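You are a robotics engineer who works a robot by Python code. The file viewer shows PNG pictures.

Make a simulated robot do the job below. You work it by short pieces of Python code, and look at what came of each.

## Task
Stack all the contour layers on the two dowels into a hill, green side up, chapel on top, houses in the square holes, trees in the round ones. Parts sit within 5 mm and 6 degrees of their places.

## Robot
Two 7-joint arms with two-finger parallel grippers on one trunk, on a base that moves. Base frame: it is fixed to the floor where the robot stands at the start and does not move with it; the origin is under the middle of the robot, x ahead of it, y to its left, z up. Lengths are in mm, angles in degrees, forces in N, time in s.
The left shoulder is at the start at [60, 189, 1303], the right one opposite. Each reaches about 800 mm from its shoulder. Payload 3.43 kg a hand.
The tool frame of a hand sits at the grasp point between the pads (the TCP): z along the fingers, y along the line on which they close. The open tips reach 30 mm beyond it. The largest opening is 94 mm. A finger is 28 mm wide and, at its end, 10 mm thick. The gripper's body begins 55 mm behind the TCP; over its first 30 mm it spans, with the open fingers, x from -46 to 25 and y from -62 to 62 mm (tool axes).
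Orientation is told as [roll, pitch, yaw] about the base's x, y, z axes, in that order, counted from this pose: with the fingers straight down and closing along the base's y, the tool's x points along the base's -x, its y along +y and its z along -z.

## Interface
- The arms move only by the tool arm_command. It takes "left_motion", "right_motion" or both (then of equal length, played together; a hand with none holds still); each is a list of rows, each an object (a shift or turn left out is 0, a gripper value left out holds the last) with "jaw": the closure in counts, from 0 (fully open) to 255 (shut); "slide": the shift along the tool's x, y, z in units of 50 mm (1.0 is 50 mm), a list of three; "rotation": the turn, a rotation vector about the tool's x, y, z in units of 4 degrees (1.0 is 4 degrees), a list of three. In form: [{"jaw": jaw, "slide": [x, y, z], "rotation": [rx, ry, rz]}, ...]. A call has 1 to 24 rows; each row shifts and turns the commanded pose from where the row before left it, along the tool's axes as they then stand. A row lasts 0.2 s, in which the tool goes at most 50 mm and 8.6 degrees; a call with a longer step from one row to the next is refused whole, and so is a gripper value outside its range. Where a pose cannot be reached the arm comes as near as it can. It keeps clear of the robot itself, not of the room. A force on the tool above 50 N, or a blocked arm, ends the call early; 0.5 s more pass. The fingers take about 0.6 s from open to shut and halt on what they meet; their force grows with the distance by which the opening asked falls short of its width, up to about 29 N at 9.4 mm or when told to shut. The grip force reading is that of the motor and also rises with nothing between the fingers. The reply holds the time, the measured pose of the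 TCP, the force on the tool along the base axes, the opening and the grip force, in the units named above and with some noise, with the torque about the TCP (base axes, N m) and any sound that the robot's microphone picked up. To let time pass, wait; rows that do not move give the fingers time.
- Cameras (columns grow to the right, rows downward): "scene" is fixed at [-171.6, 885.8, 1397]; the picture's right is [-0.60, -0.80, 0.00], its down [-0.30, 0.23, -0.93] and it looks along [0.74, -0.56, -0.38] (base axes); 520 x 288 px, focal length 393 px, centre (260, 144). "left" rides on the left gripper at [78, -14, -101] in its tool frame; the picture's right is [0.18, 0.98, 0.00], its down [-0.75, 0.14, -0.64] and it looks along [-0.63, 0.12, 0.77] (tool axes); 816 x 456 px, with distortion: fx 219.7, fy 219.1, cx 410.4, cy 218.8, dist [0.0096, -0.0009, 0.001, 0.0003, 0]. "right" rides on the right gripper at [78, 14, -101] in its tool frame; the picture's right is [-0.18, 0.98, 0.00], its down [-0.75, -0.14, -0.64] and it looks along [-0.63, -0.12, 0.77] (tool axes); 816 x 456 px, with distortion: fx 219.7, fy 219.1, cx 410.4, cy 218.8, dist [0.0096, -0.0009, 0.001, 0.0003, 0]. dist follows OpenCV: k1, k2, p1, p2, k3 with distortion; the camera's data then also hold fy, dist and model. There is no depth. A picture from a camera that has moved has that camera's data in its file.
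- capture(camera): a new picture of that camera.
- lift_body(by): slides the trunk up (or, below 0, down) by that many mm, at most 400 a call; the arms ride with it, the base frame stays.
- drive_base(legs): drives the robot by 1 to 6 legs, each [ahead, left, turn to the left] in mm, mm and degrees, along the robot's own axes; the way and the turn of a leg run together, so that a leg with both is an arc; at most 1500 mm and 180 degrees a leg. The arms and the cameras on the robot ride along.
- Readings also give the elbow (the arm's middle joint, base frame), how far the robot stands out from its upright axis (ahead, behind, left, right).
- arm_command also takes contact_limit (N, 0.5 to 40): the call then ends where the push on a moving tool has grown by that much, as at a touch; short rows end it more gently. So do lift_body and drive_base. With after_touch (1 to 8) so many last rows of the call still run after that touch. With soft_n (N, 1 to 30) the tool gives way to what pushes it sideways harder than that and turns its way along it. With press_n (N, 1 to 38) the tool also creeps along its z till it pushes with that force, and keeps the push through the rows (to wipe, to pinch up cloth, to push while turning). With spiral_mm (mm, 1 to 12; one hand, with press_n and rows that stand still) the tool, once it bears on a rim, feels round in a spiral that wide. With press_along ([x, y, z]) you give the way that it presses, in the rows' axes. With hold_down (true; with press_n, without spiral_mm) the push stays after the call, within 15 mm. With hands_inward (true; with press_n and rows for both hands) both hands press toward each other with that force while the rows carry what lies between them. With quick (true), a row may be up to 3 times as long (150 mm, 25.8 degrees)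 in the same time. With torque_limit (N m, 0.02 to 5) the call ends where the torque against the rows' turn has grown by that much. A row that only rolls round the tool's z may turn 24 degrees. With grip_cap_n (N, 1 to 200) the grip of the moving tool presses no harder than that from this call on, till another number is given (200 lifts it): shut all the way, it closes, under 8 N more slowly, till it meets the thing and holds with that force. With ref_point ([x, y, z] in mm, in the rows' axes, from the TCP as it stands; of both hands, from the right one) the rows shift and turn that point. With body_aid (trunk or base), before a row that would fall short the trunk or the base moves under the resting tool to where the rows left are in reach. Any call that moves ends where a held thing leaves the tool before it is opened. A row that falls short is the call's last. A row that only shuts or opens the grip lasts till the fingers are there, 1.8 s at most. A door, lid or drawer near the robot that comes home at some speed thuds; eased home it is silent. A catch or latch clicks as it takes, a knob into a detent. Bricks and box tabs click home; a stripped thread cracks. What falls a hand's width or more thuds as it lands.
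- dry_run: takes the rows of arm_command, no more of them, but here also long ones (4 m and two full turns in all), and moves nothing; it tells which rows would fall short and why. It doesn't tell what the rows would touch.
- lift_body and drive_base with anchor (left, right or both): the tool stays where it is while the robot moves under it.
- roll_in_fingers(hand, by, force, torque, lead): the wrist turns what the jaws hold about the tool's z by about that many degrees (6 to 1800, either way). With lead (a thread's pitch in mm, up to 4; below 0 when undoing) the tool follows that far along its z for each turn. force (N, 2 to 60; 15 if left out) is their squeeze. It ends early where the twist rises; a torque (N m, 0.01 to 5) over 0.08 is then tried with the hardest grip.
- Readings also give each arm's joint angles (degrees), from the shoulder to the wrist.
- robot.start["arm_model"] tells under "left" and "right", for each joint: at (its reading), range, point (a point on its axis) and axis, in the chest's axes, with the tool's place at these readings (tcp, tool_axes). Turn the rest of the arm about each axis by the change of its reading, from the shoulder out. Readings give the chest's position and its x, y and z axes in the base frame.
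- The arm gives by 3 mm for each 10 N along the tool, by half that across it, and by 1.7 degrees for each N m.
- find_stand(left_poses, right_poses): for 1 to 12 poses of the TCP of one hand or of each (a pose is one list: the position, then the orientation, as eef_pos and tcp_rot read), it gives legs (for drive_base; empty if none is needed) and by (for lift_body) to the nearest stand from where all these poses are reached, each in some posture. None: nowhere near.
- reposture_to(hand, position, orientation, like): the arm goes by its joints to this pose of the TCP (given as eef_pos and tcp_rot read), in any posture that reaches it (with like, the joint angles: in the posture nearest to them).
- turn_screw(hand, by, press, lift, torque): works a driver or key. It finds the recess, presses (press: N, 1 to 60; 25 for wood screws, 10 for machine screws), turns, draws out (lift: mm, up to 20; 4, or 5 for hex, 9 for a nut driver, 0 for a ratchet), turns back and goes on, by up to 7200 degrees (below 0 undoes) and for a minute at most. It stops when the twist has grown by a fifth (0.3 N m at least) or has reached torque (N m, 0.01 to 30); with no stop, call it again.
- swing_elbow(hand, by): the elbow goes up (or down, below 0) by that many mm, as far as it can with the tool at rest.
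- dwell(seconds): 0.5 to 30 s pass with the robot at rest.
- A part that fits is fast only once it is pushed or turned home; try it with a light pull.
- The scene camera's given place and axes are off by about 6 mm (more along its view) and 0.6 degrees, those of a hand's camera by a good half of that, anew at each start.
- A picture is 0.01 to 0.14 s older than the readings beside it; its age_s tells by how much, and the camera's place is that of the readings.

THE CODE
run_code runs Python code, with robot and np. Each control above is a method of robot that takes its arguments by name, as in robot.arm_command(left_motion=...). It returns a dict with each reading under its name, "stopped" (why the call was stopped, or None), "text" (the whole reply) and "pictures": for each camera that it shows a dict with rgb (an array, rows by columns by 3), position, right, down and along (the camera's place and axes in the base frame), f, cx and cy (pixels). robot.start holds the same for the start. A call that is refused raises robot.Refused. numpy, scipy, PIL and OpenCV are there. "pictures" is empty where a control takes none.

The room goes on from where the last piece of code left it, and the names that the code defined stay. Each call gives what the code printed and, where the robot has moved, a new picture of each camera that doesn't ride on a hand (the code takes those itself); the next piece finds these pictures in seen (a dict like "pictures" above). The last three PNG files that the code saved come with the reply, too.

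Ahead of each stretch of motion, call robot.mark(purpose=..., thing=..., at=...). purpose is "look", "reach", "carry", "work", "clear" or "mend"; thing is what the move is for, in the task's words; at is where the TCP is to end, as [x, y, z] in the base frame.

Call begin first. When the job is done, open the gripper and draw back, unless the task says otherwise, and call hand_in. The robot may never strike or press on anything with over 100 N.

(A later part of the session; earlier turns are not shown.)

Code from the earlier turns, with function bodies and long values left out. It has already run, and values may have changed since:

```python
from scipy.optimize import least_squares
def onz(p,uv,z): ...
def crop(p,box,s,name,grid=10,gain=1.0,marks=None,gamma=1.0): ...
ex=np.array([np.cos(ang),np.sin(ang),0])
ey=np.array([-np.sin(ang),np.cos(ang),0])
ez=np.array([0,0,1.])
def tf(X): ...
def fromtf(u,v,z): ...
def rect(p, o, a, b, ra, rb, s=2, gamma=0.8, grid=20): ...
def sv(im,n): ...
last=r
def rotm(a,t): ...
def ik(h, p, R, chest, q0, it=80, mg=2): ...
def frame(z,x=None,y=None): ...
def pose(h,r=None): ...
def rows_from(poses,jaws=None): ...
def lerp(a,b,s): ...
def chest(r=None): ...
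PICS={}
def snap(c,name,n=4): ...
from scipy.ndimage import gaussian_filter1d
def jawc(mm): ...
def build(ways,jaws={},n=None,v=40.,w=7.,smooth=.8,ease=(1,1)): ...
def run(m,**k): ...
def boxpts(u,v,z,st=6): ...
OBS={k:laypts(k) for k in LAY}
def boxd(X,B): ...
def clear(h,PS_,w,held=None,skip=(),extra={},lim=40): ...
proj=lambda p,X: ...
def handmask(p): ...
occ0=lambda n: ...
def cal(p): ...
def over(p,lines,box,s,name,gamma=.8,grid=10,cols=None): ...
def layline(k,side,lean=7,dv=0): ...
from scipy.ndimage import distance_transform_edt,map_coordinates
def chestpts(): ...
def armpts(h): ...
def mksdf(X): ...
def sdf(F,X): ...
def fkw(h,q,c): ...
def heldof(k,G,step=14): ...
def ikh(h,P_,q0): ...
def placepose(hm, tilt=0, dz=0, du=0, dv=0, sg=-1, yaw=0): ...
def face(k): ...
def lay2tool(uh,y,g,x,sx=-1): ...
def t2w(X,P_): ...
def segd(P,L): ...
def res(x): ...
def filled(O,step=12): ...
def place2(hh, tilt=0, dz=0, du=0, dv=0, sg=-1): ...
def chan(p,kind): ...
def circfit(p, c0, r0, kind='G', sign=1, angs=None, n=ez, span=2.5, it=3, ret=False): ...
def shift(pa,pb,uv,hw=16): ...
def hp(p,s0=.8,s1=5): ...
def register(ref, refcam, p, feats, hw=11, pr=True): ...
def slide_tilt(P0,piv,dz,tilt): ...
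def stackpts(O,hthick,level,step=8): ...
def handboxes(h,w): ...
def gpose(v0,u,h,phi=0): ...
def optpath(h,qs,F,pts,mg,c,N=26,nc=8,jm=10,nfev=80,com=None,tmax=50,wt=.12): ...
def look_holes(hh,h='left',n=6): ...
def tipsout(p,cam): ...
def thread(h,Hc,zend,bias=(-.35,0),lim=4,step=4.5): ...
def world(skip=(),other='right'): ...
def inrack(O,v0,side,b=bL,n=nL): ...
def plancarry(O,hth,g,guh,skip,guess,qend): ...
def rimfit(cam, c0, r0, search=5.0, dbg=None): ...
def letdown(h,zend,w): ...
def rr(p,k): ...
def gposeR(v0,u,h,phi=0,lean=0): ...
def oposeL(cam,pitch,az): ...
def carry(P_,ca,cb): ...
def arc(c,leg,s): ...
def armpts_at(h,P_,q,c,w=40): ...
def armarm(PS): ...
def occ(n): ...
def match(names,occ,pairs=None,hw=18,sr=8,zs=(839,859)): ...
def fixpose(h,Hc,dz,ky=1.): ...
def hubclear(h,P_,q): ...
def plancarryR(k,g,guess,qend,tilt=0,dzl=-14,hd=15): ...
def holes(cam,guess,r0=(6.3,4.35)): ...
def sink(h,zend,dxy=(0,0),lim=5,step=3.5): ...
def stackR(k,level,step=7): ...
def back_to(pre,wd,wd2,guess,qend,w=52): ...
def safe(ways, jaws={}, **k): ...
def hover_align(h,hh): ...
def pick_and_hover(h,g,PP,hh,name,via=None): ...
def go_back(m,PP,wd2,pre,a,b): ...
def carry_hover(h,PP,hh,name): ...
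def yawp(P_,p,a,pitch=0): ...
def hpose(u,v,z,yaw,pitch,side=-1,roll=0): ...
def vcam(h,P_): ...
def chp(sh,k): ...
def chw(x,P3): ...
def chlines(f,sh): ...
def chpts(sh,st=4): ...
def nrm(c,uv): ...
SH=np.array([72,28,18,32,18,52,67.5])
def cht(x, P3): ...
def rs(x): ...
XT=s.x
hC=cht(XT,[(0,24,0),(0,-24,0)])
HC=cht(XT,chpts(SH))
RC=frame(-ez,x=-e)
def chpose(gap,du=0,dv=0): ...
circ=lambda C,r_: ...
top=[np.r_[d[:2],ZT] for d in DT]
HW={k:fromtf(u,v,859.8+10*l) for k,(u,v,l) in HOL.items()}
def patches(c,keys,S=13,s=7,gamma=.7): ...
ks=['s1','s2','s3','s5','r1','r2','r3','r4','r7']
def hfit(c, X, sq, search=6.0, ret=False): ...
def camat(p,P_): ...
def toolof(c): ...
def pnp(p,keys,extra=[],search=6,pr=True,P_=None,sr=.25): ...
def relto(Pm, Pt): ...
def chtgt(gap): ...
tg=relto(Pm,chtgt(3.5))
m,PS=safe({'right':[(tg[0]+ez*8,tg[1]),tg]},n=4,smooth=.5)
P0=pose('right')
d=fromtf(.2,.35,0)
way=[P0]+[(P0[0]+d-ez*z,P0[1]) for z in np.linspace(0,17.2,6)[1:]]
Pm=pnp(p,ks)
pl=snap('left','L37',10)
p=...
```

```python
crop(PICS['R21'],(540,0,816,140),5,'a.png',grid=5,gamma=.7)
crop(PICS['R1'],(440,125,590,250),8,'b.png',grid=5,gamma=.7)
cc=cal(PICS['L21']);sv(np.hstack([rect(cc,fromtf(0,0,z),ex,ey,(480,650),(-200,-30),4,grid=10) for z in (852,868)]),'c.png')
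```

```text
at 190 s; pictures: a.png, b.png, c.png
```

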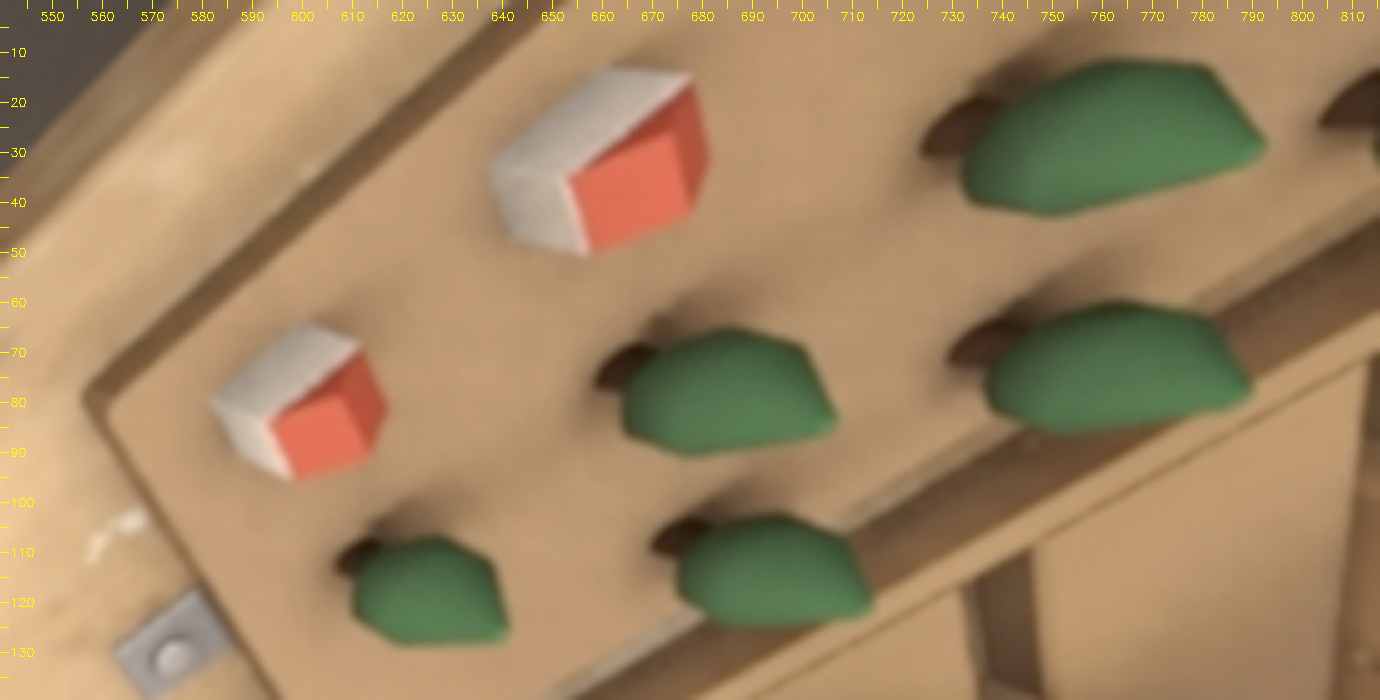

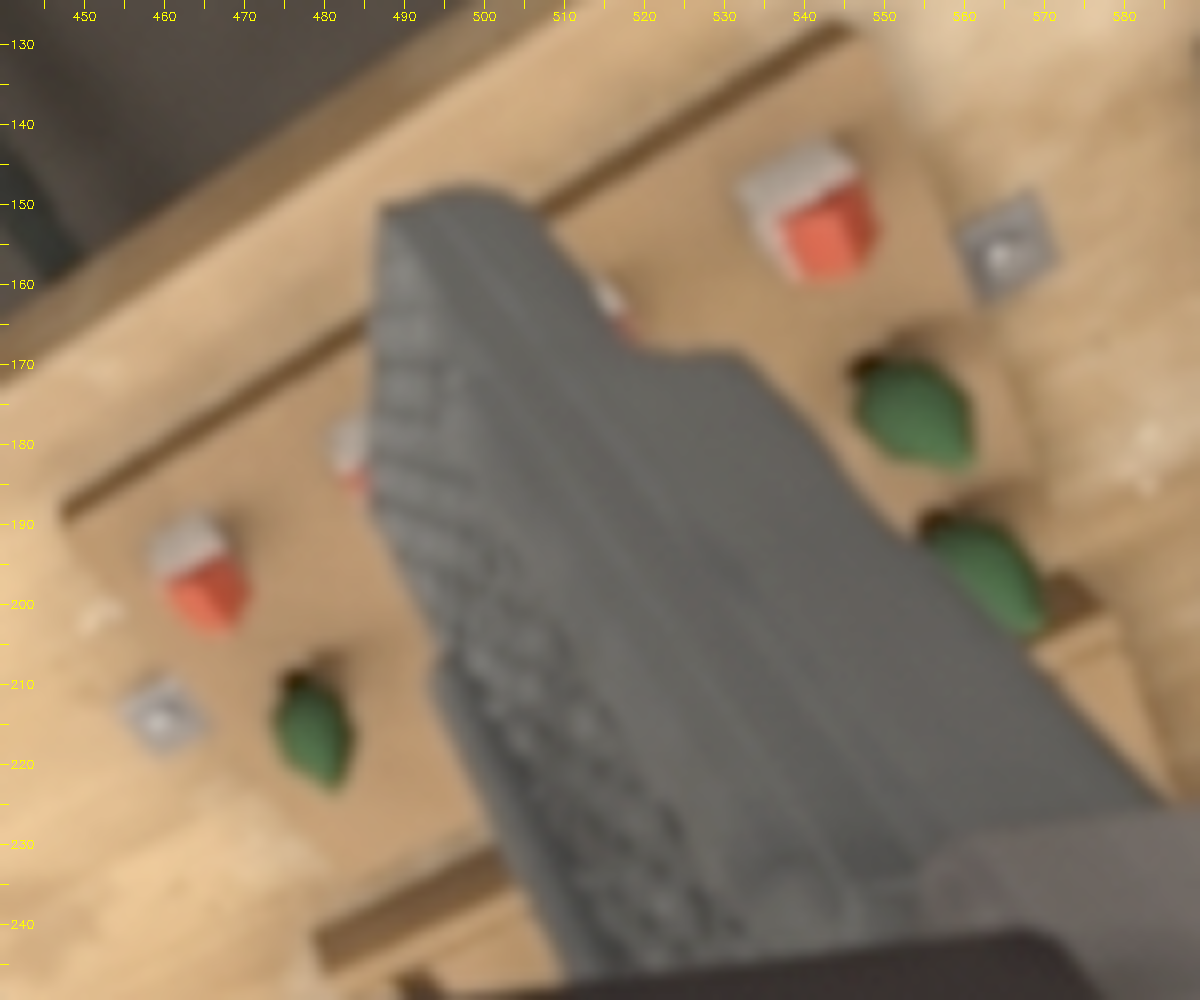

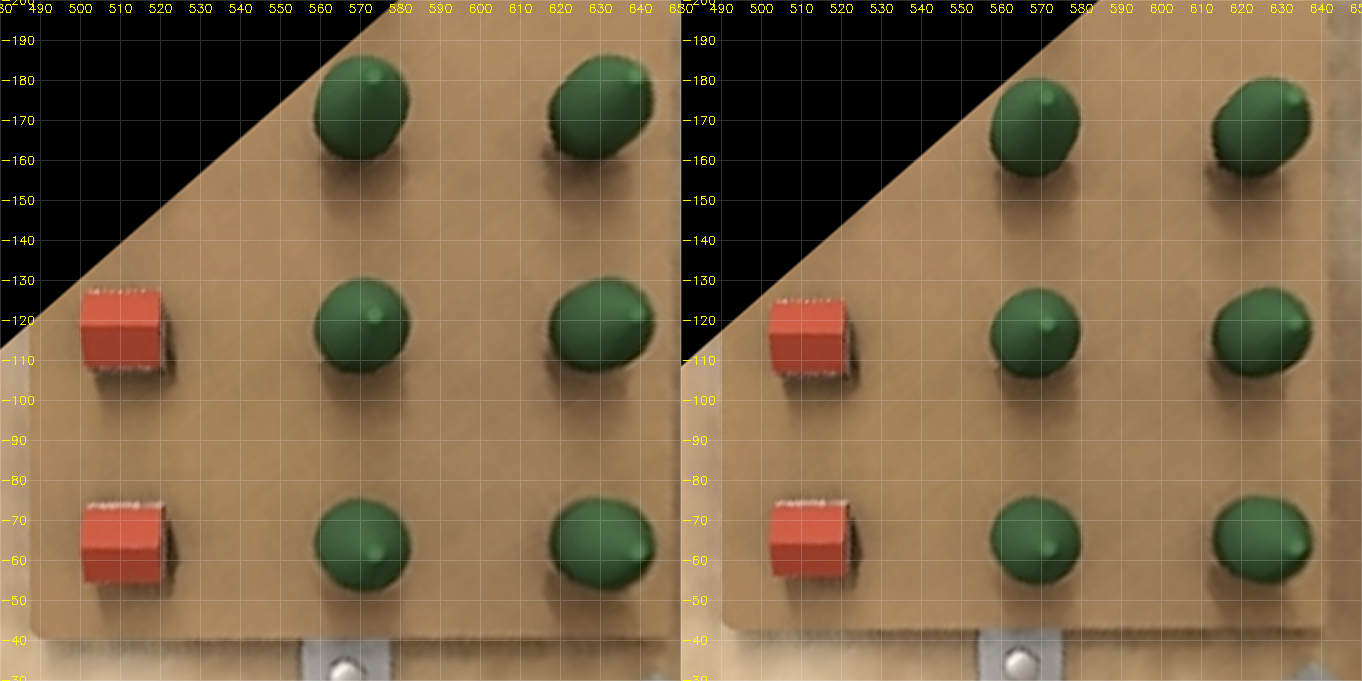

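```python
def hsp(sh,k):
    a,b,hw_,hr=sh;sg={'+':1,'-':-1,'c':0}
    return np.array([sg[k[1]]*a/2,sg[k[2]]*b/2,{'b':0,'e':hw_,'r':hr}[k[0]]])
o3={'b--':(490,165),'b-+':(615,68),'b+-':(505,232),'e--':(565,180),'e-+':(693,77),'e+-':(590,255),'e++':(710,158),'r-c':(672,128),'r+c':(695,213)}
o4={'b--':(212,402),'b-+':(305,322),'b+-':(235,455),'e--':(268,425),'e-+':(361,345),'e+-':(293,482),'e++':(388,408),'r-c':(342,393),'r+c':(368,458)}
o1={'e+-':(1078,527),'e--':(1220,428),'r-c':(1258,488),'e-+':(1278,552),'e++':(1138,652),'r+c':(1122,588)}
o2={'e+-':(912,155),'e--':(1048,35),'r-c':(1088,92),'e-+':(1113,178),'e++':(975,298),'r+c':(950,218)}
c21=cal(PICS['R21']);cl21=cal(PICS['L21']);E3=np.array([ex,ey,ez])
def rs(x,z0):
    r=[]
    for i,(o,c,s_,org) in enumerate([(o1,cl21,7,[360,0]),(o2,cl21,7,[360,0]),(o3,c21,5,[540,0]),(o4,c21,5,[540,0])]):
        for k,v in o.items():r.append(proj(c,fromtf(x[2*i],x[2*i+1],z0)+hsp(x[8:12],k)@E3)[0]-(np.array(v)/s_-.5+org))
    return np.ravel(r)
for z0 in (848,852,856):
    s=least_squares(rs,[511,-65,511,-115,511,-165,511,-215,18,18,16,25],args=(z0,),loss='soft_l1',f_scale=.5);print(z0,s.x.round(1),np.std(s.fun).round(2))
# tray corner, top and bottom
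print(tf(onz(c21,(np.array([(82,402)])/5-.5+[540,0]),840)),[tf(onz(c21,(np.array([(108,408)])/5-.5+[540,0]),z)) for z in (850,852,854)])
def treel(C,prof): return [circ(C+ez*z,r_) for z,r_ in prof]
prof=[(0,5),(10,5),(10,7),(18,10),(32,10),(50,1.5)]
L_=[]
for (u,v) in [(566,-215),(566,-165),(566,-115),(620,-165),(620,-115)]:L_+=treel(fromtf(u,v,852),prof)
over(c21,L_,(590,0,816,140),6,'a.png',gamma=.7,grid=5,cols=[(255,0,255)]*99)
```

```text
848 [ 511.9  -65.4  511.8 -115.9  517.  -162.6  516.9 -214.1   17.9   18.2   18.7   28.1] 0.57
852 [ 512.2  -65.6  512.1 -115.5  514.  -164.5  513.9 -215.3   17.6   18.    18.5   27.7] 0.57
856 [ 512.5  -65.9  512.4 -115.1  511.  -166.5  510.9 -216.5   17.4   17.7   18.2   27.3] 0.57
[[ 490.34 -240.27  840.  ]] [array([[ 489.8 , -239.13,  850.  ]]), array([[ 488.49, -239.55,  852.  ]]), array([[ 487.19, -239.97,  854.  ]])]
at 190 s; pictures: a.png
```

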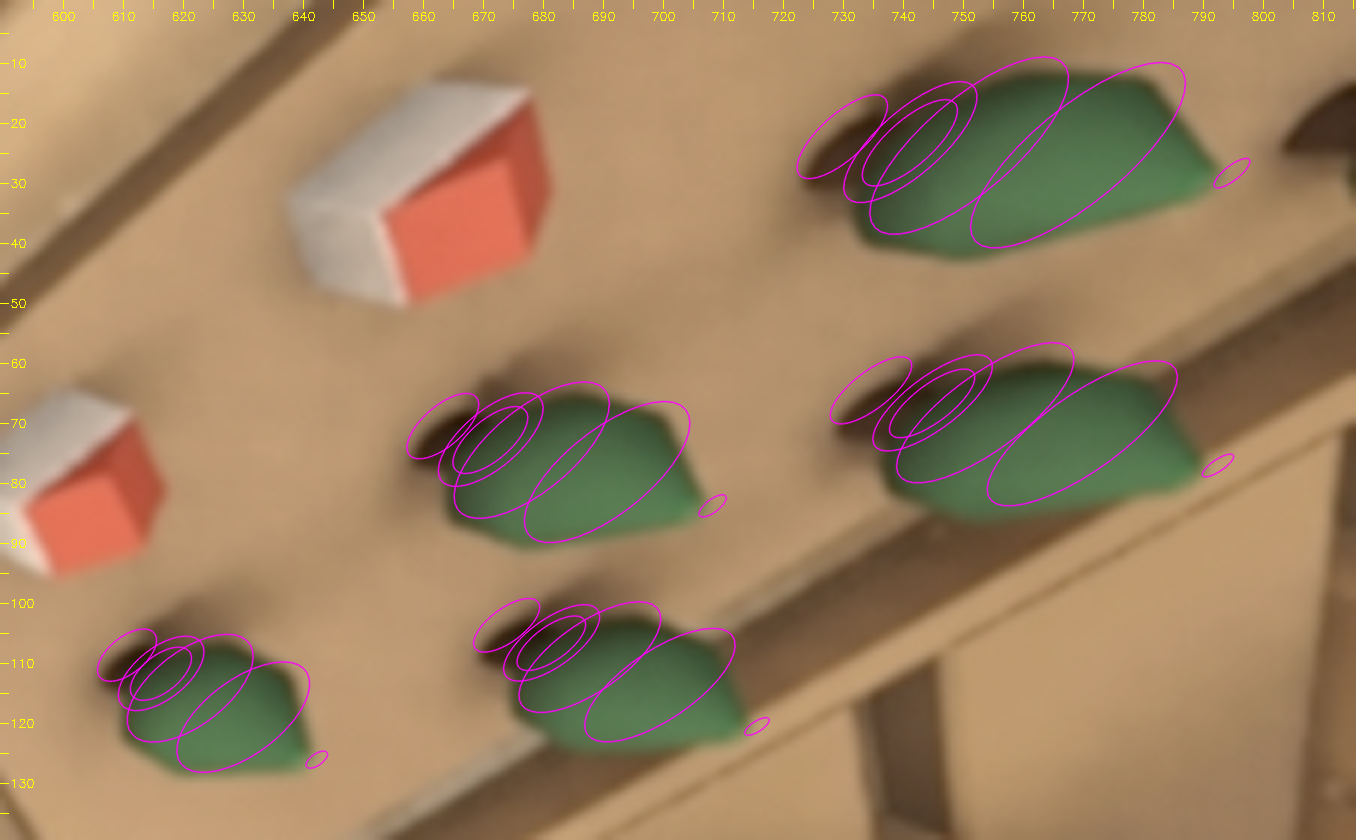

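```python
RV=frame(-ez,x=-ey)
TR={'h1':(512.3,-65.6),'h2':(512.3,-115.5),'h3':(512.3,-165.5),'h4':(512.3,-215.5),'t1':(566.5,-65.5),'t2':(566.5,-115.5),'t3':(566.5,-165.5),'t4':(566.5,-215.5),'t5':(620.5,-65.5),'t6':(620.5,-115.5),'t7':(620.5,-165.5)}
q=last['right_joint angles']
for k,X in list(HW.items())+[(k,fromtf(*v,853)) for k,v in TR.items()]:
    o=[]
    for dz in (42,100):
        qq,e1,e2=ik('right',X+ez*dz,RV,chest(),q);o.append((qq.round(0).tolist(),round(e1,1)))
    print(k,o)
mk=handmask(PICS['L31']);print(mk.shape,mk.dtype,mk[300,400],mk[20,400])
for a in [(510,385,940,-55,2,-1,30),(510,385,940,-48,2,-1,30),(515,390,945,-50,8,-1,20),(520,400,950,-48,12,-1,10)]:
    P_=hpose(*a);qq=ikh('left',P_,last['left_joint angles']);c=vcam('left',P_);print(a,qq.round(0),tf(c['position'])[0].round(0))
    uv=proj(c,np.array(list(HW.values()))+ez*5).round(0).astype(int);print('   ',{k:(tuple(map(int,u)),int(mk[min(455,max(0,u[1])),u[0]])) for k,u in zip(HW,uv)})
```

```text
s1 [([-31.0, 66.0, 21.0, 68.0, 0.0, 25.0, -46.0], np.float64(0.0)), ([-31.0, 56.0, 22.0, 75.0, 0.0, 28.0, -46.0], np.float64(0.0))]
s2 [([-22.0, 50.0, 34.0, 88.0, 0.0, 7.0, -56.0], np.float64(0.0)), ([-22.0, 40.0, 33.0, 96.0, 0.0, 11.0, -56.0], np.float64(0.0))]
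s3 [([-24.0, 73.0, 13.0, 56.0, 0.0, 37.0, -54.0], np.float64(0.0)), ([-24.0, 64.0, 14.0, 63.0, 0.0, 40.0, -54.0], np.float64(0.0))]
s5 [([-15.0, 55.0, 25.0, 78.0, 0.0, 22.0, -62.0], np.float64(0.0)), ([-15.0, 46.0, 24.0, 84.0, 0.0, 27.0, -62.0], np.float64(0.0))]
r1 [([-12.0, 46.0, 43.0, 98.0, -0.0, -6.0, -66.0], np.float64(0.0)), ([-12.0, 34.0, 41.0, 106.0, -1.0, -2.0, -65.0], np.float64(0.0))]
r1b [([-28.0, 103.0, -15.0, 39.0, 0.0, 53.0, -50.0], np.float64(6.8)), ([-28.0, 94.0, -18.0, 51.0, 0.0, 53.0, -50.0], np.float64(3.3))]
r2 [([-27.0, 58.0, 26.0, 77.0, 0.0, 18.0, -51.0], np.float64(0.0)), ([-27.0, 49.0, 26.0, 83.0, 0.0, 22.0, -51.0], np.float64(0.0))]
r3 [([-6.0, 46.0, 37.0, 94.0, 0.0, 3.0, -72.0], np.float64(0.0)), ([-6.0, 35.0, 36.0, 101.0, 0.0, 8.0, -72.0], np.float64(0.0))]
r4 [([-14.0, 50.0, 31.0, 87.0, 0.0, 12.0, -64.0], np.float64(0.0)), ([-14.0, 40.0, 30.0, 93.0, 0.0, 17.0, -64.0], np.float64(0.0))]
r5 [([-17.0, 70.0, 13.0, 58.0, 0.0, 39.0, -61.0], np.float64(0.0)), ([-17.0, 61.0, 13.0, 64.0, 0.0, 42.0, -61.0], np.float64(0.0))]
r7 [([-7.0, 54.0, 23.0, 77.0, 0.0, 26.0, -71.0], np.float64(0.0)), ([-7.0, 46.0, 22.0, 82.0, 0.0, 30.0, -71.0], np.float64(0.0))]
h1 [([38.0, 46.0, 51.0, 101.0, 0.0, -17.0, -116.0], np.float64(0.0)), ([38.0, 33.0, 49.0, 111.0, 0.0, -13.0, -116.0], np.float64(0.0))]
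h2 [([49.0, 47.0, 48.0, 98.0, 0.0, -13.0, -127.0], np.float64(0.0)), ([49.0, 34.0, 47.0, 107.0, 0.0, -9.0, -127.0], np.float64(0.0))]
h3 [([57.0, 48.0, 45.0, 94.0, 0.0, -7.0, -135.0], np.float64(0.0)), ([57.0, 36.0, 45.0, 102.0, 1.0, -2.0, -136.0], np.float64(0.0))]
h4 [([64.0, 50.0, 43.0, 87.0, -7.0, 1.0, -134.0], np.float64(0.0)), ([64.0, 48.0, 25.0, 107.0, -17.0, 0.0, -124.0], np.float64(0.0))]
t1 [([33.0, 48.0, 45.0, 96.0, 0.0, -9.0, -111.0], np.float64(0.0)), ([33.0, 36.0, 44.0, 105.0, 0.0, -5.0, -111.0], np.float64(0.0))]
t2 [([43.0, 49.0, 43.0, 92.0, 0.0, -4.0, -121.0], np.float64(0.0)), ([43.0, 36.0, 46.0, 98.0, -8.0, 0.0, -113.0], np.float64(0.0))]
t3 [([50.0, 52.0, 39.0, 89.0, -10.0, 0.0, -118.0], np.float64(0.0)), ([50.0, 49.0, 23.0, 107.0, -7.0, 0.0, -121.0], np.float64(0.0))]
t4 [([57.0, 65.0, 16.0, 97.0, -2.0, 2.0, -133.0], np.float64(0.0)), ([57.0, 47.0, 31.0, 94.0, -0.0, 8.0, -134.0], np.float64(0.0))]
t5 [([30.0, 52.0, 38.0, 89.0, -6.0, 0.0, -101.0], np.float64(0.0)), ([30.0, 42.0, 37.0, 98.0, -0.0, 4.0, -107.0], np.float64(0.0))]
t6 [([38.0, 55.0, 33.0, 88.0, -1.0, 3.0, -115.0], np.float64(0.0)), ([38.0, 44.0, 35.0, 95.0, -0.0, 7.0, -115.0], np.float64(0.0))]
t7 [([45.0, 57.0, 32.0, 83.0, -0.0, 8.0, -122.0], np.float64(0.0)), ([45.0, 46.0, 32.0, 90.0, -0.0, 11.0, -123.0], np.float64(0.0))]
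(456, 816) uint8 1 0
(510, 385, 940, -55, 2, -1, 30) [ 32.  73.  62.  57. -99. -86.  49.] [387. 428. 919.]
    {'s1': ((486, 190), 0), 's2': ((448, 93), 0), 's3': ((466, 204), 1), 's5': ((435, 145), 0), 'r1': ((435, 7), 0), 'r1b': ((492, 245), 1), 'r2': ((465, 155), 0), 'r3': ((424, 52), 0), 'r4': ((432, 106), 0), 'r5': ((447, 187), 1), 'r7': ((420, 135), 0)}
(510, 385, 940, -48, 2, -1, 30) [ 33.  73.  65.  58. -92. -87.  44.] [383. 412. 919.]
    {'s1': ((482, 176), 0), 's2': ((444, 72), 0), 's3': ((461, 187), 1), 's5': ((430, 126), 0), 'r1': ((429, -32), 0), 'r1b': ((486, 227), 0), 'r2': ((461, 139), 0), 'r3': ((417, 21), 0), 'r4': ((426, 84), 0), 'r5': ((442, 169), 1), 'r7': ((414, 114), 0)}
(515, 390, 945, -50, 8, -1, 20) [ 32.  66.  64.  64. -92. -81.  55.] [387. 420. 948.]
    {'s1': ((464, 183), 0), 's2': ((437, 80), 0), 's3': ((439, 194), 1), 's5': ((413, 131), 0), 'r1': ((432, -17), 0), 'r1b': ((459, 235), 1), 'r2': ((447, 146), 0), 'r3': ((412, 30), 0), 'r4': ((415, 90), 0), 'r5': ((420, 176), 0), 'r7': ((396, 119), 0)}
(520, 400, 950, -48, 12, -1, 10) [ 32.  62.  64.  69. -89. -78.  65.] [393. 422. 974.]
    {'s1': ((450, 175), 1), 's2': ((436, 67), 0), 's3': ((420, 185), 0), 's5': ((401, 117), 0), 'r1': ((442, -36), 0), 'r1b': ((435, 227), 1), 'r2': ((437, 136), 0), 'r3': ((412, 10), 0), 'r4': ((408, 74), 0), 'r5': ((401, 164), 0), 'r7': ((383, 102), 0)}
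at 190 s; pictures: none, as the robot has not moved
```

```python
HS=np.array([18,18,18,27.5]);ZTR=853.
def housepts(C):
    g=np.array(np.meshgrid(np.linspace(-9,9,5),np.linspace(-9,9,5),np.arange(0,28,4.5))).reshape(3,-1).T
    return C+g[g[:,2]<=18+9.6*(1-abs(g[:,1])/9)]@E3
TP=np.array([(0,4.5),(8,4.5),(8,9),(19,10.5),(32,8),(47,1)])
def treepts(C): return np.vstack([circ(C+ez*z,np.interp(z,TP[2:,0],TP[2:,1]))[::4] for z in range(8,48,3)])
OBS.pop('trees',None);OBS['tray']=boxpts((488,645),(-240,-40),(850,853),8)
for k,v in TR.items():OBS[k]=(housepts if k[0]=='h' else treepts)(fromtf(*v,ZTR))
P0=pose('right');pre=(fromtf(*TR['h1'],ZTR+42+33),RV)
way=[(P0[0]+ez*42,P0[1]),(P0[0]+ez*66-ex*40,P0[1]),(fromtf(660,85,1030),RV),(fromtf(540,-45,975),RV),pre]
m,PS=safe({'right':way},smooth=.7,v=38,w=6)
m['right_motion']=[dict(jaw=jawc(38))]+m['right_motion']
for r_ in m['right_motion'][-5:]:r_['jaw']=jawc(34)
print(len(m['right_motion']),robot.dry_run(**m)['text']);clear('right',PS['right'],38,lim=30,extra={'chest':chestpts(),'larm':armpts('left')})
print(np.array([tf(a[0])[0] for a in PS['right']]).round(0).tolist())
```

```text
14 every row is in reach
right {('dowels', 'hand'): (12.9, 0.0, 'f1'), ('chapel', 'hand'): (0.4, 1.0, 'f2'), ('hill6', 'hand'): (25.5, 0.0, 'f2'), ('hill7', 'hand'): (15.5, 0.0, 'f2'), ('hill8', 'hand'): (5.5, 0.0, 'f2'), ('h1', 'hand'): (19.7, 13.0, 'f2'), ('t1', 'hand'): (20.1, 12.0, 'f2')}
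[[778.0, 154.0, 975.0], [776.0, 154.0, 985.0], [768.0, 154.0, 1012.0], [739.0, 147.0, 1034.0], [708.0, 127.0, 1036.0], [679.0, 102.0, 1032.0], [653.0, 76.0, 1025.0], [627.0, 50.0, 1015.0], [603.0, 23.0, 1004.0], [578.0, -4.0, 992.0], [554.0, -30.0, 979.0], [531.0, -51.0, 957.0], [517.0, -62.0, 936.0], [512.0, -66.0, 928.0]]
at 190 s; pictures: scene
```

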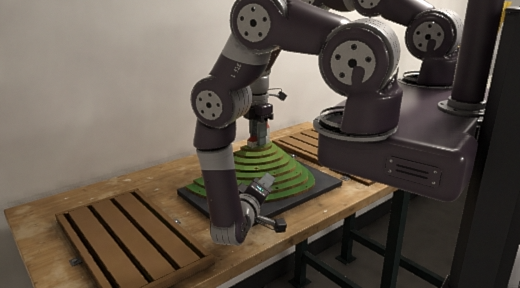

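```python
way=[(P0[0]+ez*62,P0[1]),(P0[0]+ez*74-ex*45-ey*8,P0[1]),(fromtf(660,85,1035),RV),(fromtf(538,-45,978),RV),pre]
m,PS=safe({'right':way},smooth=.5,v=36,w=6)
m['right_motion']=[dict(jaw=jawc(40))]+m['right_motion']
for r_ in m['right_motion'][-5:]:r_['jaw']=jawc(34)
print(len(m['right_motion']),robot.dry_run(**m)['text']);clear('right',PS['right'],40,lim=30,extra={'chest':chestpts(),'larm':armpts('left')})
print(np.array([tf(a[0])[0] for a in PS['right']]).round(0).tolist())
def mind(PS_,w,keys,held=None):
    X=np.vstack([OBS[k] for k in keys]);out=[]
    for p_,R in [PS_[0]]+[lerp(a,b,s) for a,b in zip(PS_[:-1],PS_[1:]) for s in (.5,1)]:
        Y=(X-p_)@R;out.append(min(boxd(Y,B).min() for B in handboxes('right',w).values()))
    return np.array(out)
d=mind(PS['right'],40,['chapel']);print(d.round(0))
if d.min()>3:
    robot.mark(purpose='clear',thing='chapel',at=list(way[1][0]));run({'right_motion':m['right_motion'][:5]}) if False else None
    robot.mark(purpose='clear',thing='chapel',at=list(way[1][0]));r=run({'right_motion':m['right_motion'][:5]})
    if not r['stopped']:
        pc=snap('right','R38',4)
        robot.mark(purpose='reach',thing='first house',at=list(pre[0]));r=run({'right_motion':m['right_motion'][5:]})
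        p=snap('right','R39',8);crop(p,(200,0,620,240),3,'a.png',grid=10,gamma=.7);crop(pc,(250,0,600,260),3,'b.png',grid=10,gamma=.8)
```

```text
16 every row is in reach
right {('dowels', 'hand'): (13.8, 0.0, 'f1'), ('chapel', 'hand'): (2.4, 0.0, 'f2'), ('hill6', 'hand'): (25.5, 0.0, 'f2'), ('hill7', 'hand'): (15.5, 0.0, 'f2'), ('hill8', 'hand'): (5.5, 0.0, 'f2'), ('h1', 'hand'): (20.1, 15.0, 'f1'), ('t1', 'hand'): (19.9, 14.0, 'f2')}
[[778.0, 154.0, 975.0], [778.0, 154.0, 984.0], [777.0, 154.0, 1009.0], [764.0, 151.0, 1038.0], [733.0, 142.0, 1046.0], [705.0, 123.0, 1044.0], [679.0, 101.0, 1039.0], [655.0, 79.0, 1032.0], [633.0, 56.0, 1022.0], [611.0, 32.0, 1012.0], [589.0, 9.0, 1002.0], [567.0, -15.0, 991.0], [545.0, -37.0, 979.0], [527.0, -54.0, 956.0], [516.0, -63.0, 935.0], [512.0, -66.0, 928.0]]
[  2.   2.   2.   8.   8.   6.   6.   9.  19.  28.  37.  47.  58.  70.  84.  97. 110. 123. 136. 145. 156. 168. 181. 194. 207. 217. 228. 234. 241.
 243. 246.]
at 190 s; pictures: scene
```

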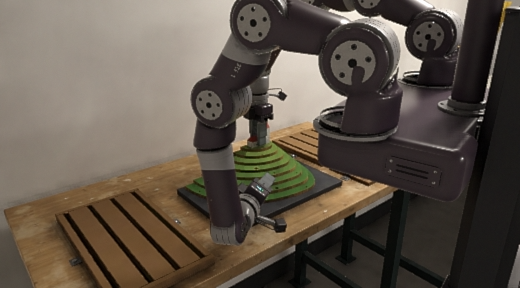

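```python
up=(P0[0]+ez*64,P0[1])
m,PS=build({'right':[up]},n=3,ease=(1,0));m['right_motion']=[dict(jaw=jawc(40))]+m['right_motion']
robot.mark(purpose='clear',thing='chapel',at=list(up[0]));r=run(m)
pc=snap('right','R38',4);crop(pc,(250,0,600,260),3,'b.png',grid=10,gamma=.8)
if not r['stopped']:
    m,PS=safe({'right':[(up[0]+ez*5-ex*45-ey*6,up[1]),(fromtf(660,85,1030),RV),(fromtf(538,-45,978),RV),pre]},{'right':jawc(34)},smooth=.6,v=40,w=6)
    d=mind(PS['right'],38,['chapel','h1','t1','t5']);print(d.min())
    if d.min()>6:
        robot.mark(purpose='reach',thing='first house',at=list(pre[0]));r=run(m)
        p=snap('right','R39',8);crop(p,(200,0,620,240),3,'a.png',grid=10,gamma=.7)
```

```text
t 191.7 stopped None chest [208.1, 213.3, 1309.0]
  right [770.0, 190.4, 1039.5] uvz [ 778.38  152.56 1039.5 ] [0.3, -0.1, 92.3] F [-0.7, -0.1, 0.2] None T [0.03, 0.01, 0.01] w 40.1 0.1 q [-2.4, 50.5, 18.0, 73.0, 0.3, 38.5, -75.1]
  >> right joints allow a turn about the tool's z of: [240.0, -90.0]
7.4239502471422885
t 194.8 stopped None chest [206.1, 211.6, 1308.5]
  right [515.5, -39.3, 927.6] uvz [512.96 -64.44 927.6 ] [-0.4, 0.0, 93.0] F [-0.2, -0.4, -0.7] None T [0.03, 0.02, -0.01] w 34.3 0.1 q [38.1, 39.1, 49.3, 107.7, -0.4, -16.4, -115.5]
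  >> right joints allow a turn about the tool's z of: [280.0, -50.0]
at 195 s; pictures: scene, b.png, a.png
```

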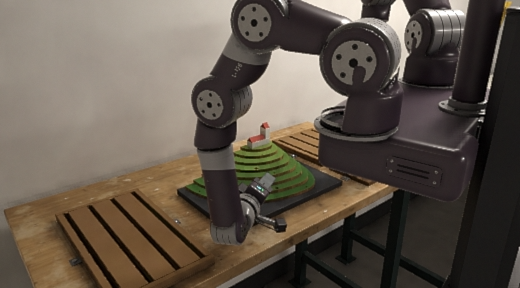

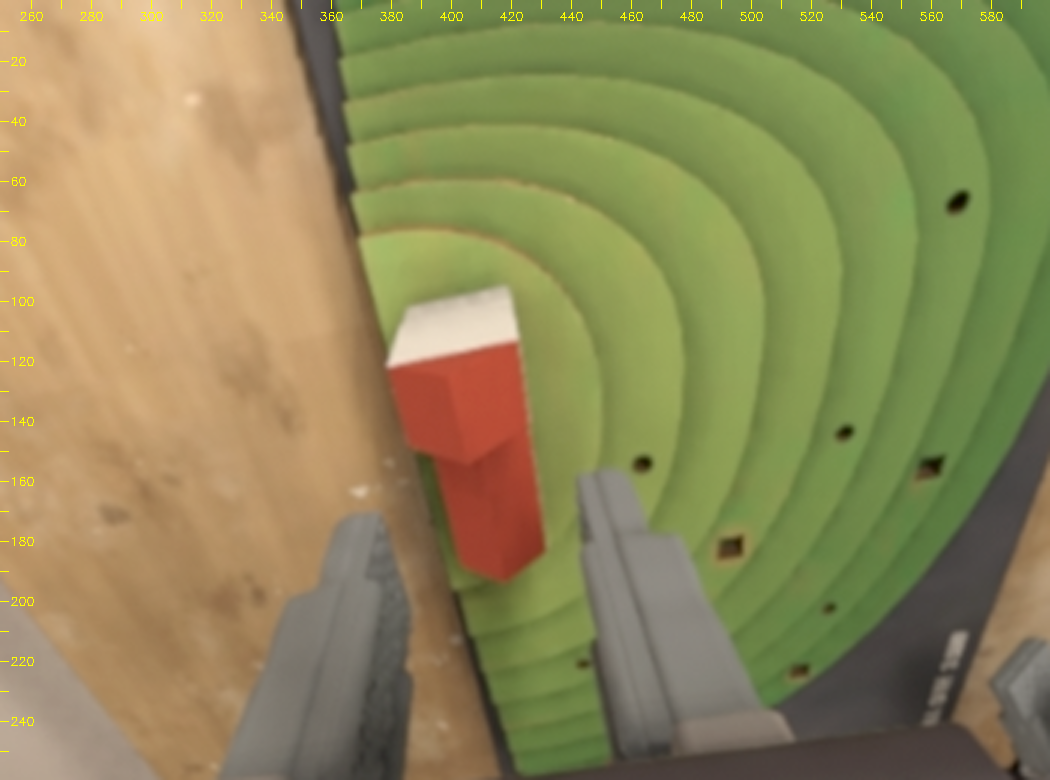

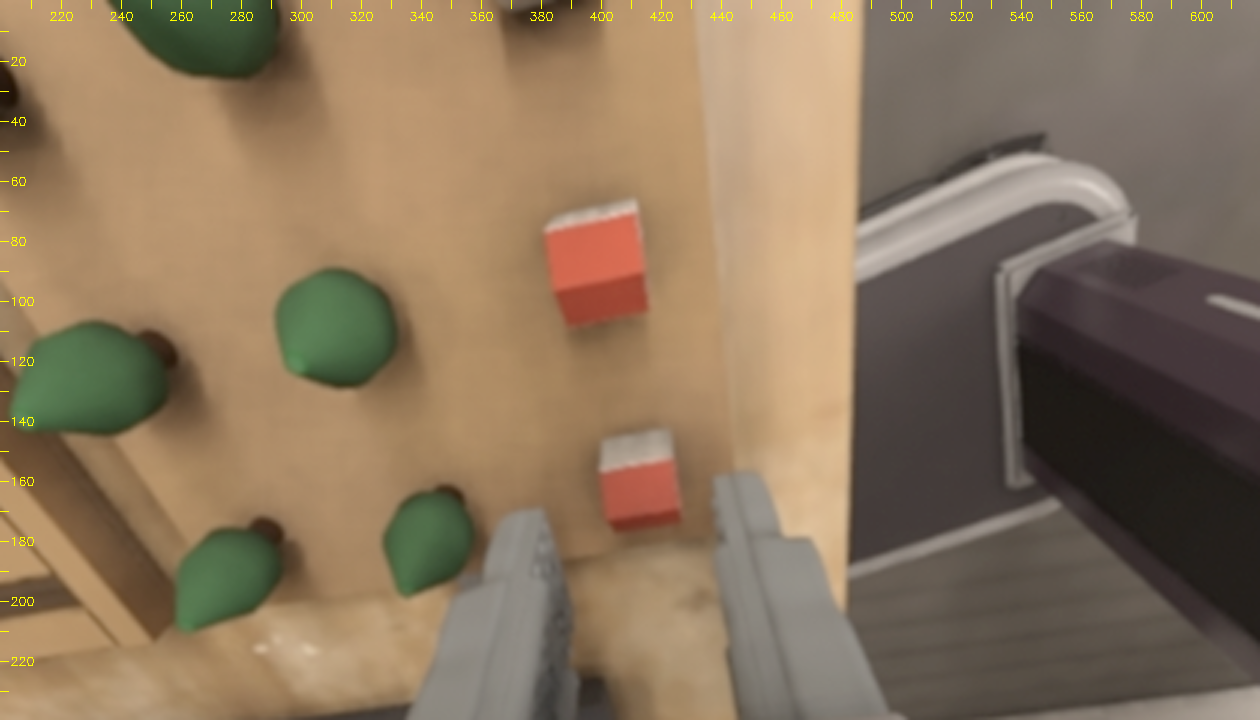

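```python
def gradpk(I,uv,n,R,near=.35):
    s_=np.arange(-R,R+.01,.1);Q=uv[:,None]+n[:,None]*s_[None,:,None]
    V=np.stack([map_coordinates(I[...,k],[Q[...,1],Q[...,0]],order=1,mode='nearest') for k in range(I.shape[2])],-1)
    G=np.linalg.norm(gaussian_filter1d(V,5,axis=1,order=1,mode='nearest'),axis=2)*10
    i=(G*np.exp(-near*(s_/R)**2)).argmax(1);Wt=G*(abs(s_[None]-s_[i][:,None])<1.0);Wt=np.maximum(Wt-Wt.max(1,keepdims=True)*.75,0)
    return (Wt*s_).sum(1)/(Wt.sum(1)+1e-9),G[np.arange(len(i)),i]
def edgefit(c,fn,x0,sig,Rs=(4,2.5,1.6,1.6),ok=None,I=None,gmin=4):
    I=c['rgb'].astype(np.float32) if I is None else I;x0=np.array(x0,float);x=x0.copy();sig=np.array(sig,float)
    for R in Rs:
        X,Tn=fn(x);uv=proj(c,X);t_=proj(c,X+Tn*.2)-uv;t_/=np.linalg.norm(t_,axis=1)[:,None];n=np.c_[-t_[:,1],t_[:,0]]
        d,g=gradpk(I,uv,n,R);w=np.clip(g/12,0,1)*(g>gmin)*(uv[:,1]>3)*(uv[:,0]>3)
        if ok is not None:w=w*ok(uv)
        tgt=(uv*n).sum(1)+d
        s=least_squares(lambda y:np.r_[((proj(c,fn(y)[0])*n).sum(1)-tgt)*w/.35,(y-x0)/sig],x,loss='soft_l1');x=s.x
    e=(proj(c,fn(x)[0])*n).sum(1)-tgt
    return x,float(np.sqrt((e**2*w).sum()/w.sum())),(uv+n*d[:,None])[w>.2]
def hedges(sh,E):
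    X=[];Tn=[]
    for a,b in E:
        A,B=hsp(sh,a),hsp(sh,b);k=max(3,int(np.linalg.norm(B-A)/2));X.append(A+np.outer(np.linspace(.18,.82,k),B-A));Tn.append(np.tile((B-A)/np.linalg.norm(B-A),(k,1)))
    return np.vstack(X),np.vstack(Tn)
EF=[('b--','b+-'),('e--','e+-'),('r-c','r+c'),('e-+','e++'),('b--','e--'),('b+-','e+-'),('e--','r-c'),('e+-','r+c'),('r+c','e++'),('e--','e-+')]
def hline(sh,f): return [f(np.array([hsp(sh,k) for k in ks_])) for ks_ in (['b--','b+-','e+-','r+c','e++','e-+','r-c','e--','b--'],['e--','e+-'],['r-c','r+c'])]
def hw3(x,P3): return fromtf(*x[:3])+P3@E3@rotm(ez,np.radians(x[3])).T
def fithouse(c,u,v,z=ZTR,zs=1.0,free=False):
    def fn(x):
        X,Tn=hedges(HS+x[4:8],EF);return hw3(x,X),hw3(x,X+Tn)-hw3(x,X)
    return edgefit(c,fn,[u,v,z,0,0,0,0,0],[4,4,zs,3]+[.6 if free else .02]*4)
p=PICS['R39'];c=camat(p,pose('right',p['r']));L_=[];pts=[]
for k in('h1','h2'):
    x,e,q=fithouse(c,*TR[k],free=True);print(k,x.round(2),round(e,2));L_+=hline(HS+x[4:8],lambda P3:hw3(x,P3));pts.append(q)
    x,e,q=fithouse(c,*TR[k],zs=5);print(k,x.round(2),round(e,2))
over(c,L_,(370,55,440,185),8,'a.png',gamma=.8,grid=5,cols=[(0,255,255)]*9)
def tsil(prof,C,ax,cam,st=1.5):
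    # silhouette points of a solid of revolution (convex crown): hull of projected rings
    a1=np.cross(ax,ex);a1/=np.linalg.norm(a1);a2=np.cross(ax,a1);tt=np.linspace(0,2*np.pi,72,endpoint=False)
    return np.vstack([C+ax*z+r_*(np.outer(np.cos(tt),a1)+np.outer(np.sin(tt),a2)) for z,r_ in prof])
L_=[]
for k in('t1','t2','t5','t6'):L_+=treel(fromtf(*TR[k],ZTR),TP)
over(c,L_,(195,80,365,220),7,'b.png',gamma=.7,grid=5,cols=[(255,0,255)]*99)
```

```text
Traceback (most recent call last):
  File "code123", line 31, in <module>
    x,e,q=fithouse(c,*TR[k],free=True);print(k,x.round(2),round(e,2));L_+=hline(HS+x[4:8],lambda P3:hw3(x,P3));pts.append(q)
          ~~~~~~~~^^^^^^^^^^^^^^^^^^^^
  File "code123", line 28, in fithouse
    return edgefit(c,fn,[u,v,z,0,0,0,0,0],[4,4,zs,3]+[.6 if free else .02]*4)
  File "code123", line 14, in edgefit
    s=least_squares(lambda y:np.r_[((proj(c,fn(y)[0])*n).sum(1)-tgt)*w/.35,(y-x0)/sig],x,loss='soft_l1');x=s.x
  File "code123", line 14, in <lambda>
    s=least_squares(lambda y:np.r_[((proj(c,fn(y)[0])*n).sum(1)-tgt)*w/.35,(y-x0)/sig],x,loss='soft_l1');x=s.x
                                     ~~~~~~~~~~~~~~~~^~
ValueError: operands could not be broadcast together with shapes (76,2) (81,2)
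at 195 s; pictures: none, as the robot has not moved
```

```python
def hedges(sh,E):
    X=[];Tn=[]
    for a,b in E:
        A,B=hsp(sh,a),hsp(sh,b);k=8;X.append(A+np.outer(np.linspace(.18,.82,k),B-A));Tn.append(np.tile((B-A)/np.linalg.norm(B-A),(k,1)))
    return np.vstack(X),np.vstack(Tn)
L_=[]
for k in('h1','h2'):
    x,e,q=fithouse(c,*TR[k],free=True);print(k,x.round(2),round(e,2));L_+=hline(HS+x[4:8],lambda P3:hw3(x,P3))
    x,e,q=fithouse(c,*TR[k],zs=5);print(k,x.round(2),round(e,2))
over(c,L_,(370,55,440,185),8,'a.png',gamma=.8,grid=5,cols=[(0,255,255)]*9)
L_=[]
for k in('t1','t2','t5','t6'):L_+=treel(fromtf(*TR[k],ZTR),TP)
over(c,L_,(195,80,365,220),7,'b.png',gamma=.7,grid=5,cols=[(255,0,255)]*99)
crop(p,(195,80,365,220),7,'c.png',gamma=.6,grid=5)
```

```text
h1 [512.26 -65.91 853.45  -0.47   0.22  -4.57   1.62   4.78] 0.18
h1 [512.1  -64.66 856.27   0.36   0.    -0.     0.    -0.  ] 0.26
h2 [ 512.21 -114.46  853.39   -1.03    0.34   -0.19    1.15    0.44] 0.26
h2 [ 512.13 -114.6   855.23   -1.48    0.01   -0.01    0.     -0.  ] 0.29
at 195 s; pictures: a.png, b.png, c.png
```

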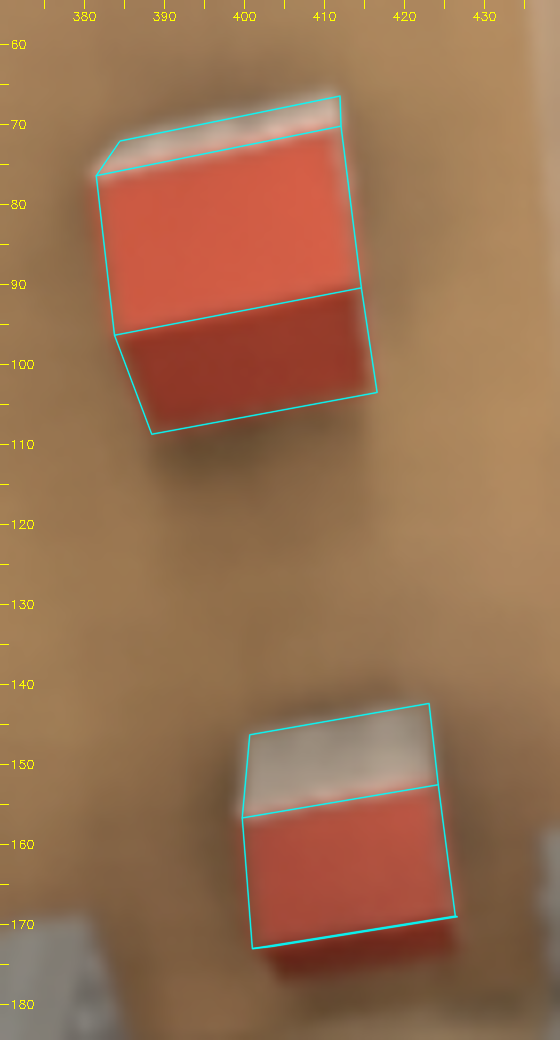

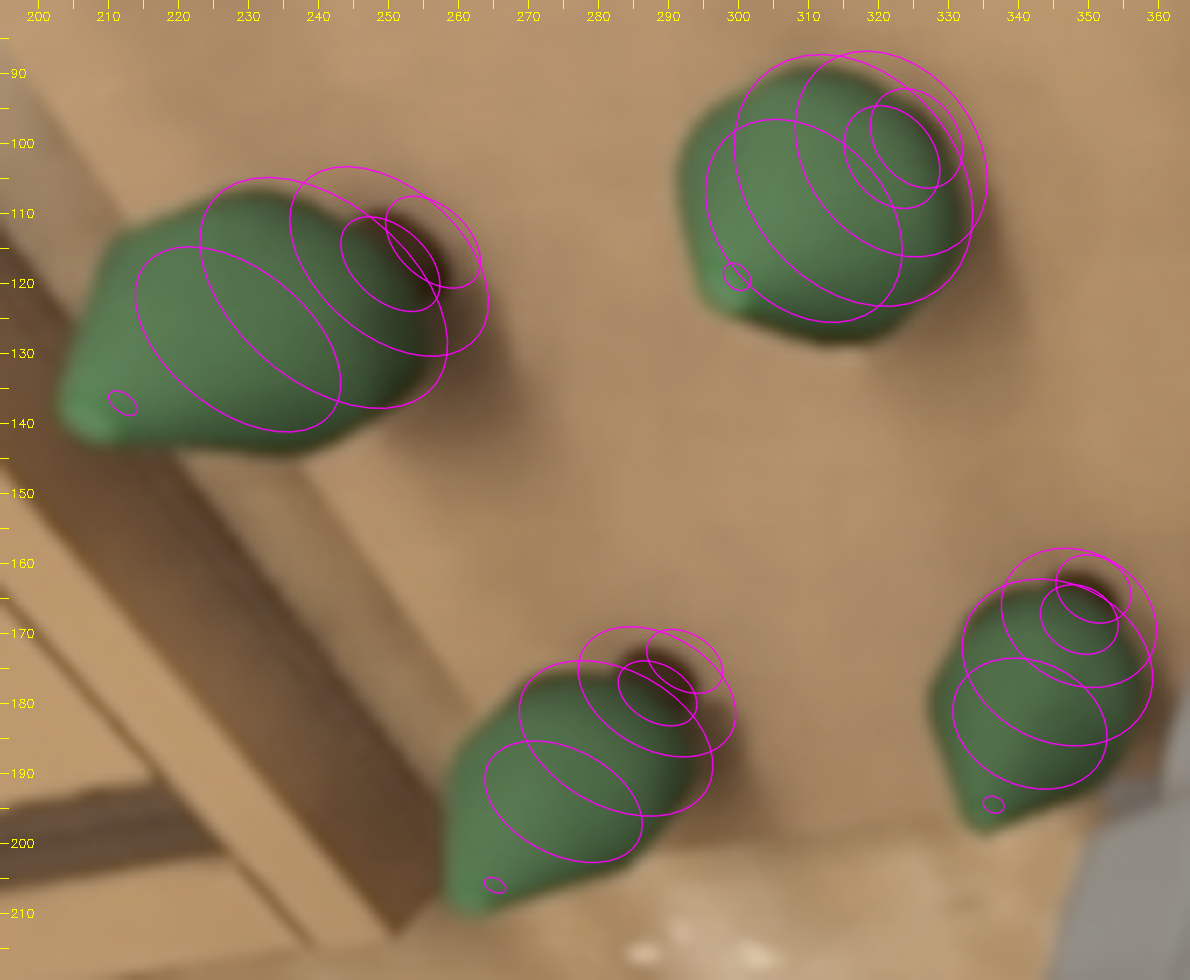

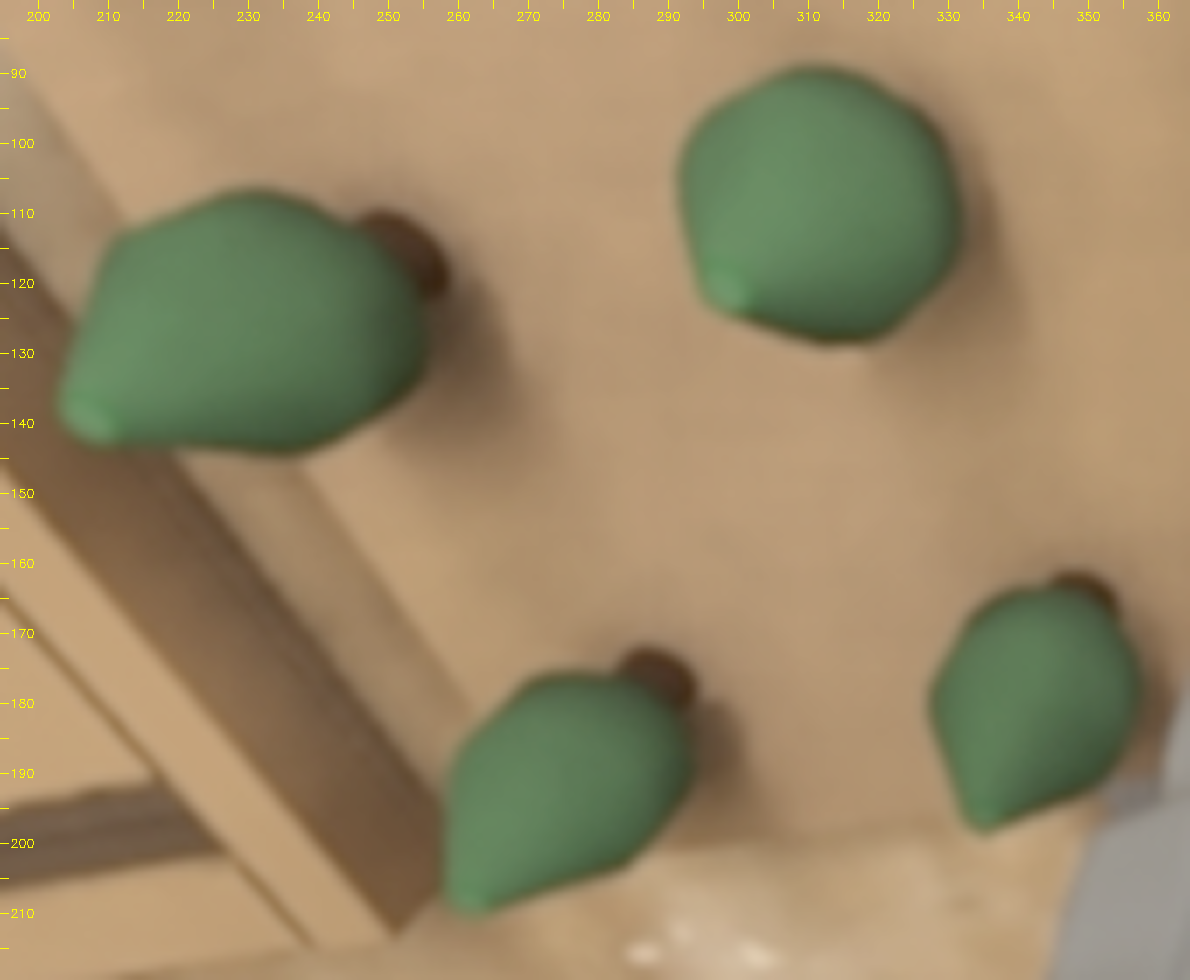

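```python
HS=np.array([18,18,18,27.3]);ZTR=855.5
def gpt(u,v,z,hz=42.5): return fromtf(u-.4,v,z+hz),RV
g=gpt(512.1,-64.7,855.7)
robot.mark(purpose='reach',thing='first house',at=list(g[0]))
m,PS=safe({'right':[(g[0]+ez*14,g[1]),g]},n=4,smooth=.5);m['right_motion']+=[{}];r=run(m)
p=snap('right','R40',6);c=camat(p,pose('right'));x,e,q=fithouse(c,512.1,-64.7,855.7,zs=3);print(x.round(2),e)
over(c,hline(HS,lambda P3:hw3(x,P3)),(360,120,460,220),9,'a.png',gamma=.8,grid=5,cols=[(0,255,255)]*9)
print('house base in tool',((fromtf(*x[:3])-pose('right')[0])@pose('right')[1]).round(2))
for k in('s2','s5','s1','s3'):
    print(k);clear('right',[(HW[k]+ez*42.5,RV),(HW[k]+ez*75,RV)],26,lim=45,extra={'larm':armpts('left')})
```

```text
t 196.4 stopped None chest [206.2, 211.5, 1308.5]
  right [514.2, -39.6, 896.4] uvz [511.65 -64.67 896.4 ] [0.2, -0.2, 92.4] F [-0.1, -0.3, -0.3] None T [0.02, -0.02, -0.04] w 34.3 0.0 q [38.2, 45.2, 50.0, 102.2, -0.5, -17.3, -115.1]
  >> right joints allow a turn about the tool's z of: [280.0, -50.0]
[511.49 -65.22 855.33  -0.91  -0.    -0.     0.01  -0.  ] 0.3625366370575556
house base in tool [ 0.7   0.02 41.07]
s2
right {('board', 'hand'): (34.3, 0.0, 'f2'), ('hill1', 'hand'): (23.3, 0.0, 'f2'), ('hill2', 'hand'): (13.3, 0.0, 'f2'), ('hill3', 'hand'): (3.3, 0.0, 'f2'), ('hill4', 'hand'): (19.9, 0.0, 'f2'), ('hill5', 'hand'): (41.2, 0.0, 'f2b'), ('larm', 'hand'): (27.6, 0.0, 'body')}
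s5
right {('hill2', 'hand'): (43.3, 0.0, 'f2'), ('hill3', 'hand'): (33.3, 0.0, 'f2'), ('hill4', 'hand'): (23.3, 0.0, 'f2'), ('hill5', 'hand'): (12.5, 0.0, 'f1'), ('hill6', 'hand'): (2.5, 0.0, 'f2'), ('hill7', 'hand'): (20.2, 0.0, 'f2')}
s1
right {('board', 'hand'): (24.3, 0.0, 'f2'), ('table', 'hand'): (42.3, 0.0, 'f2'), ('hill1', 'hand'): (13.3, 0.0, 'f2'), ('hill2', 'hand'): (3.3, 0.0, 'f2'), ('hill3', 'hand'): (21.8, 0.0, 'f2'), ('larm', 'hand'): (31.0, 0.0, 'body')}
s3
right {('board', 'hand'): (44.3, 0.0, 'f2'), ('hill1', 'hand'): (33.3, 0.0, 'f2'), ('hill2', 'hand'): (23.3, 0.0, 'f2'), ('hill3', 'hand'): (13.3, 0.0, 'f2'), ('hill4', 'hand'): (3.5, 0.0, 'f2'), ('hill5', 'hand'): (28.3, 0.0, 'f2')}
at 196 s; pictures: scene, a.png
```

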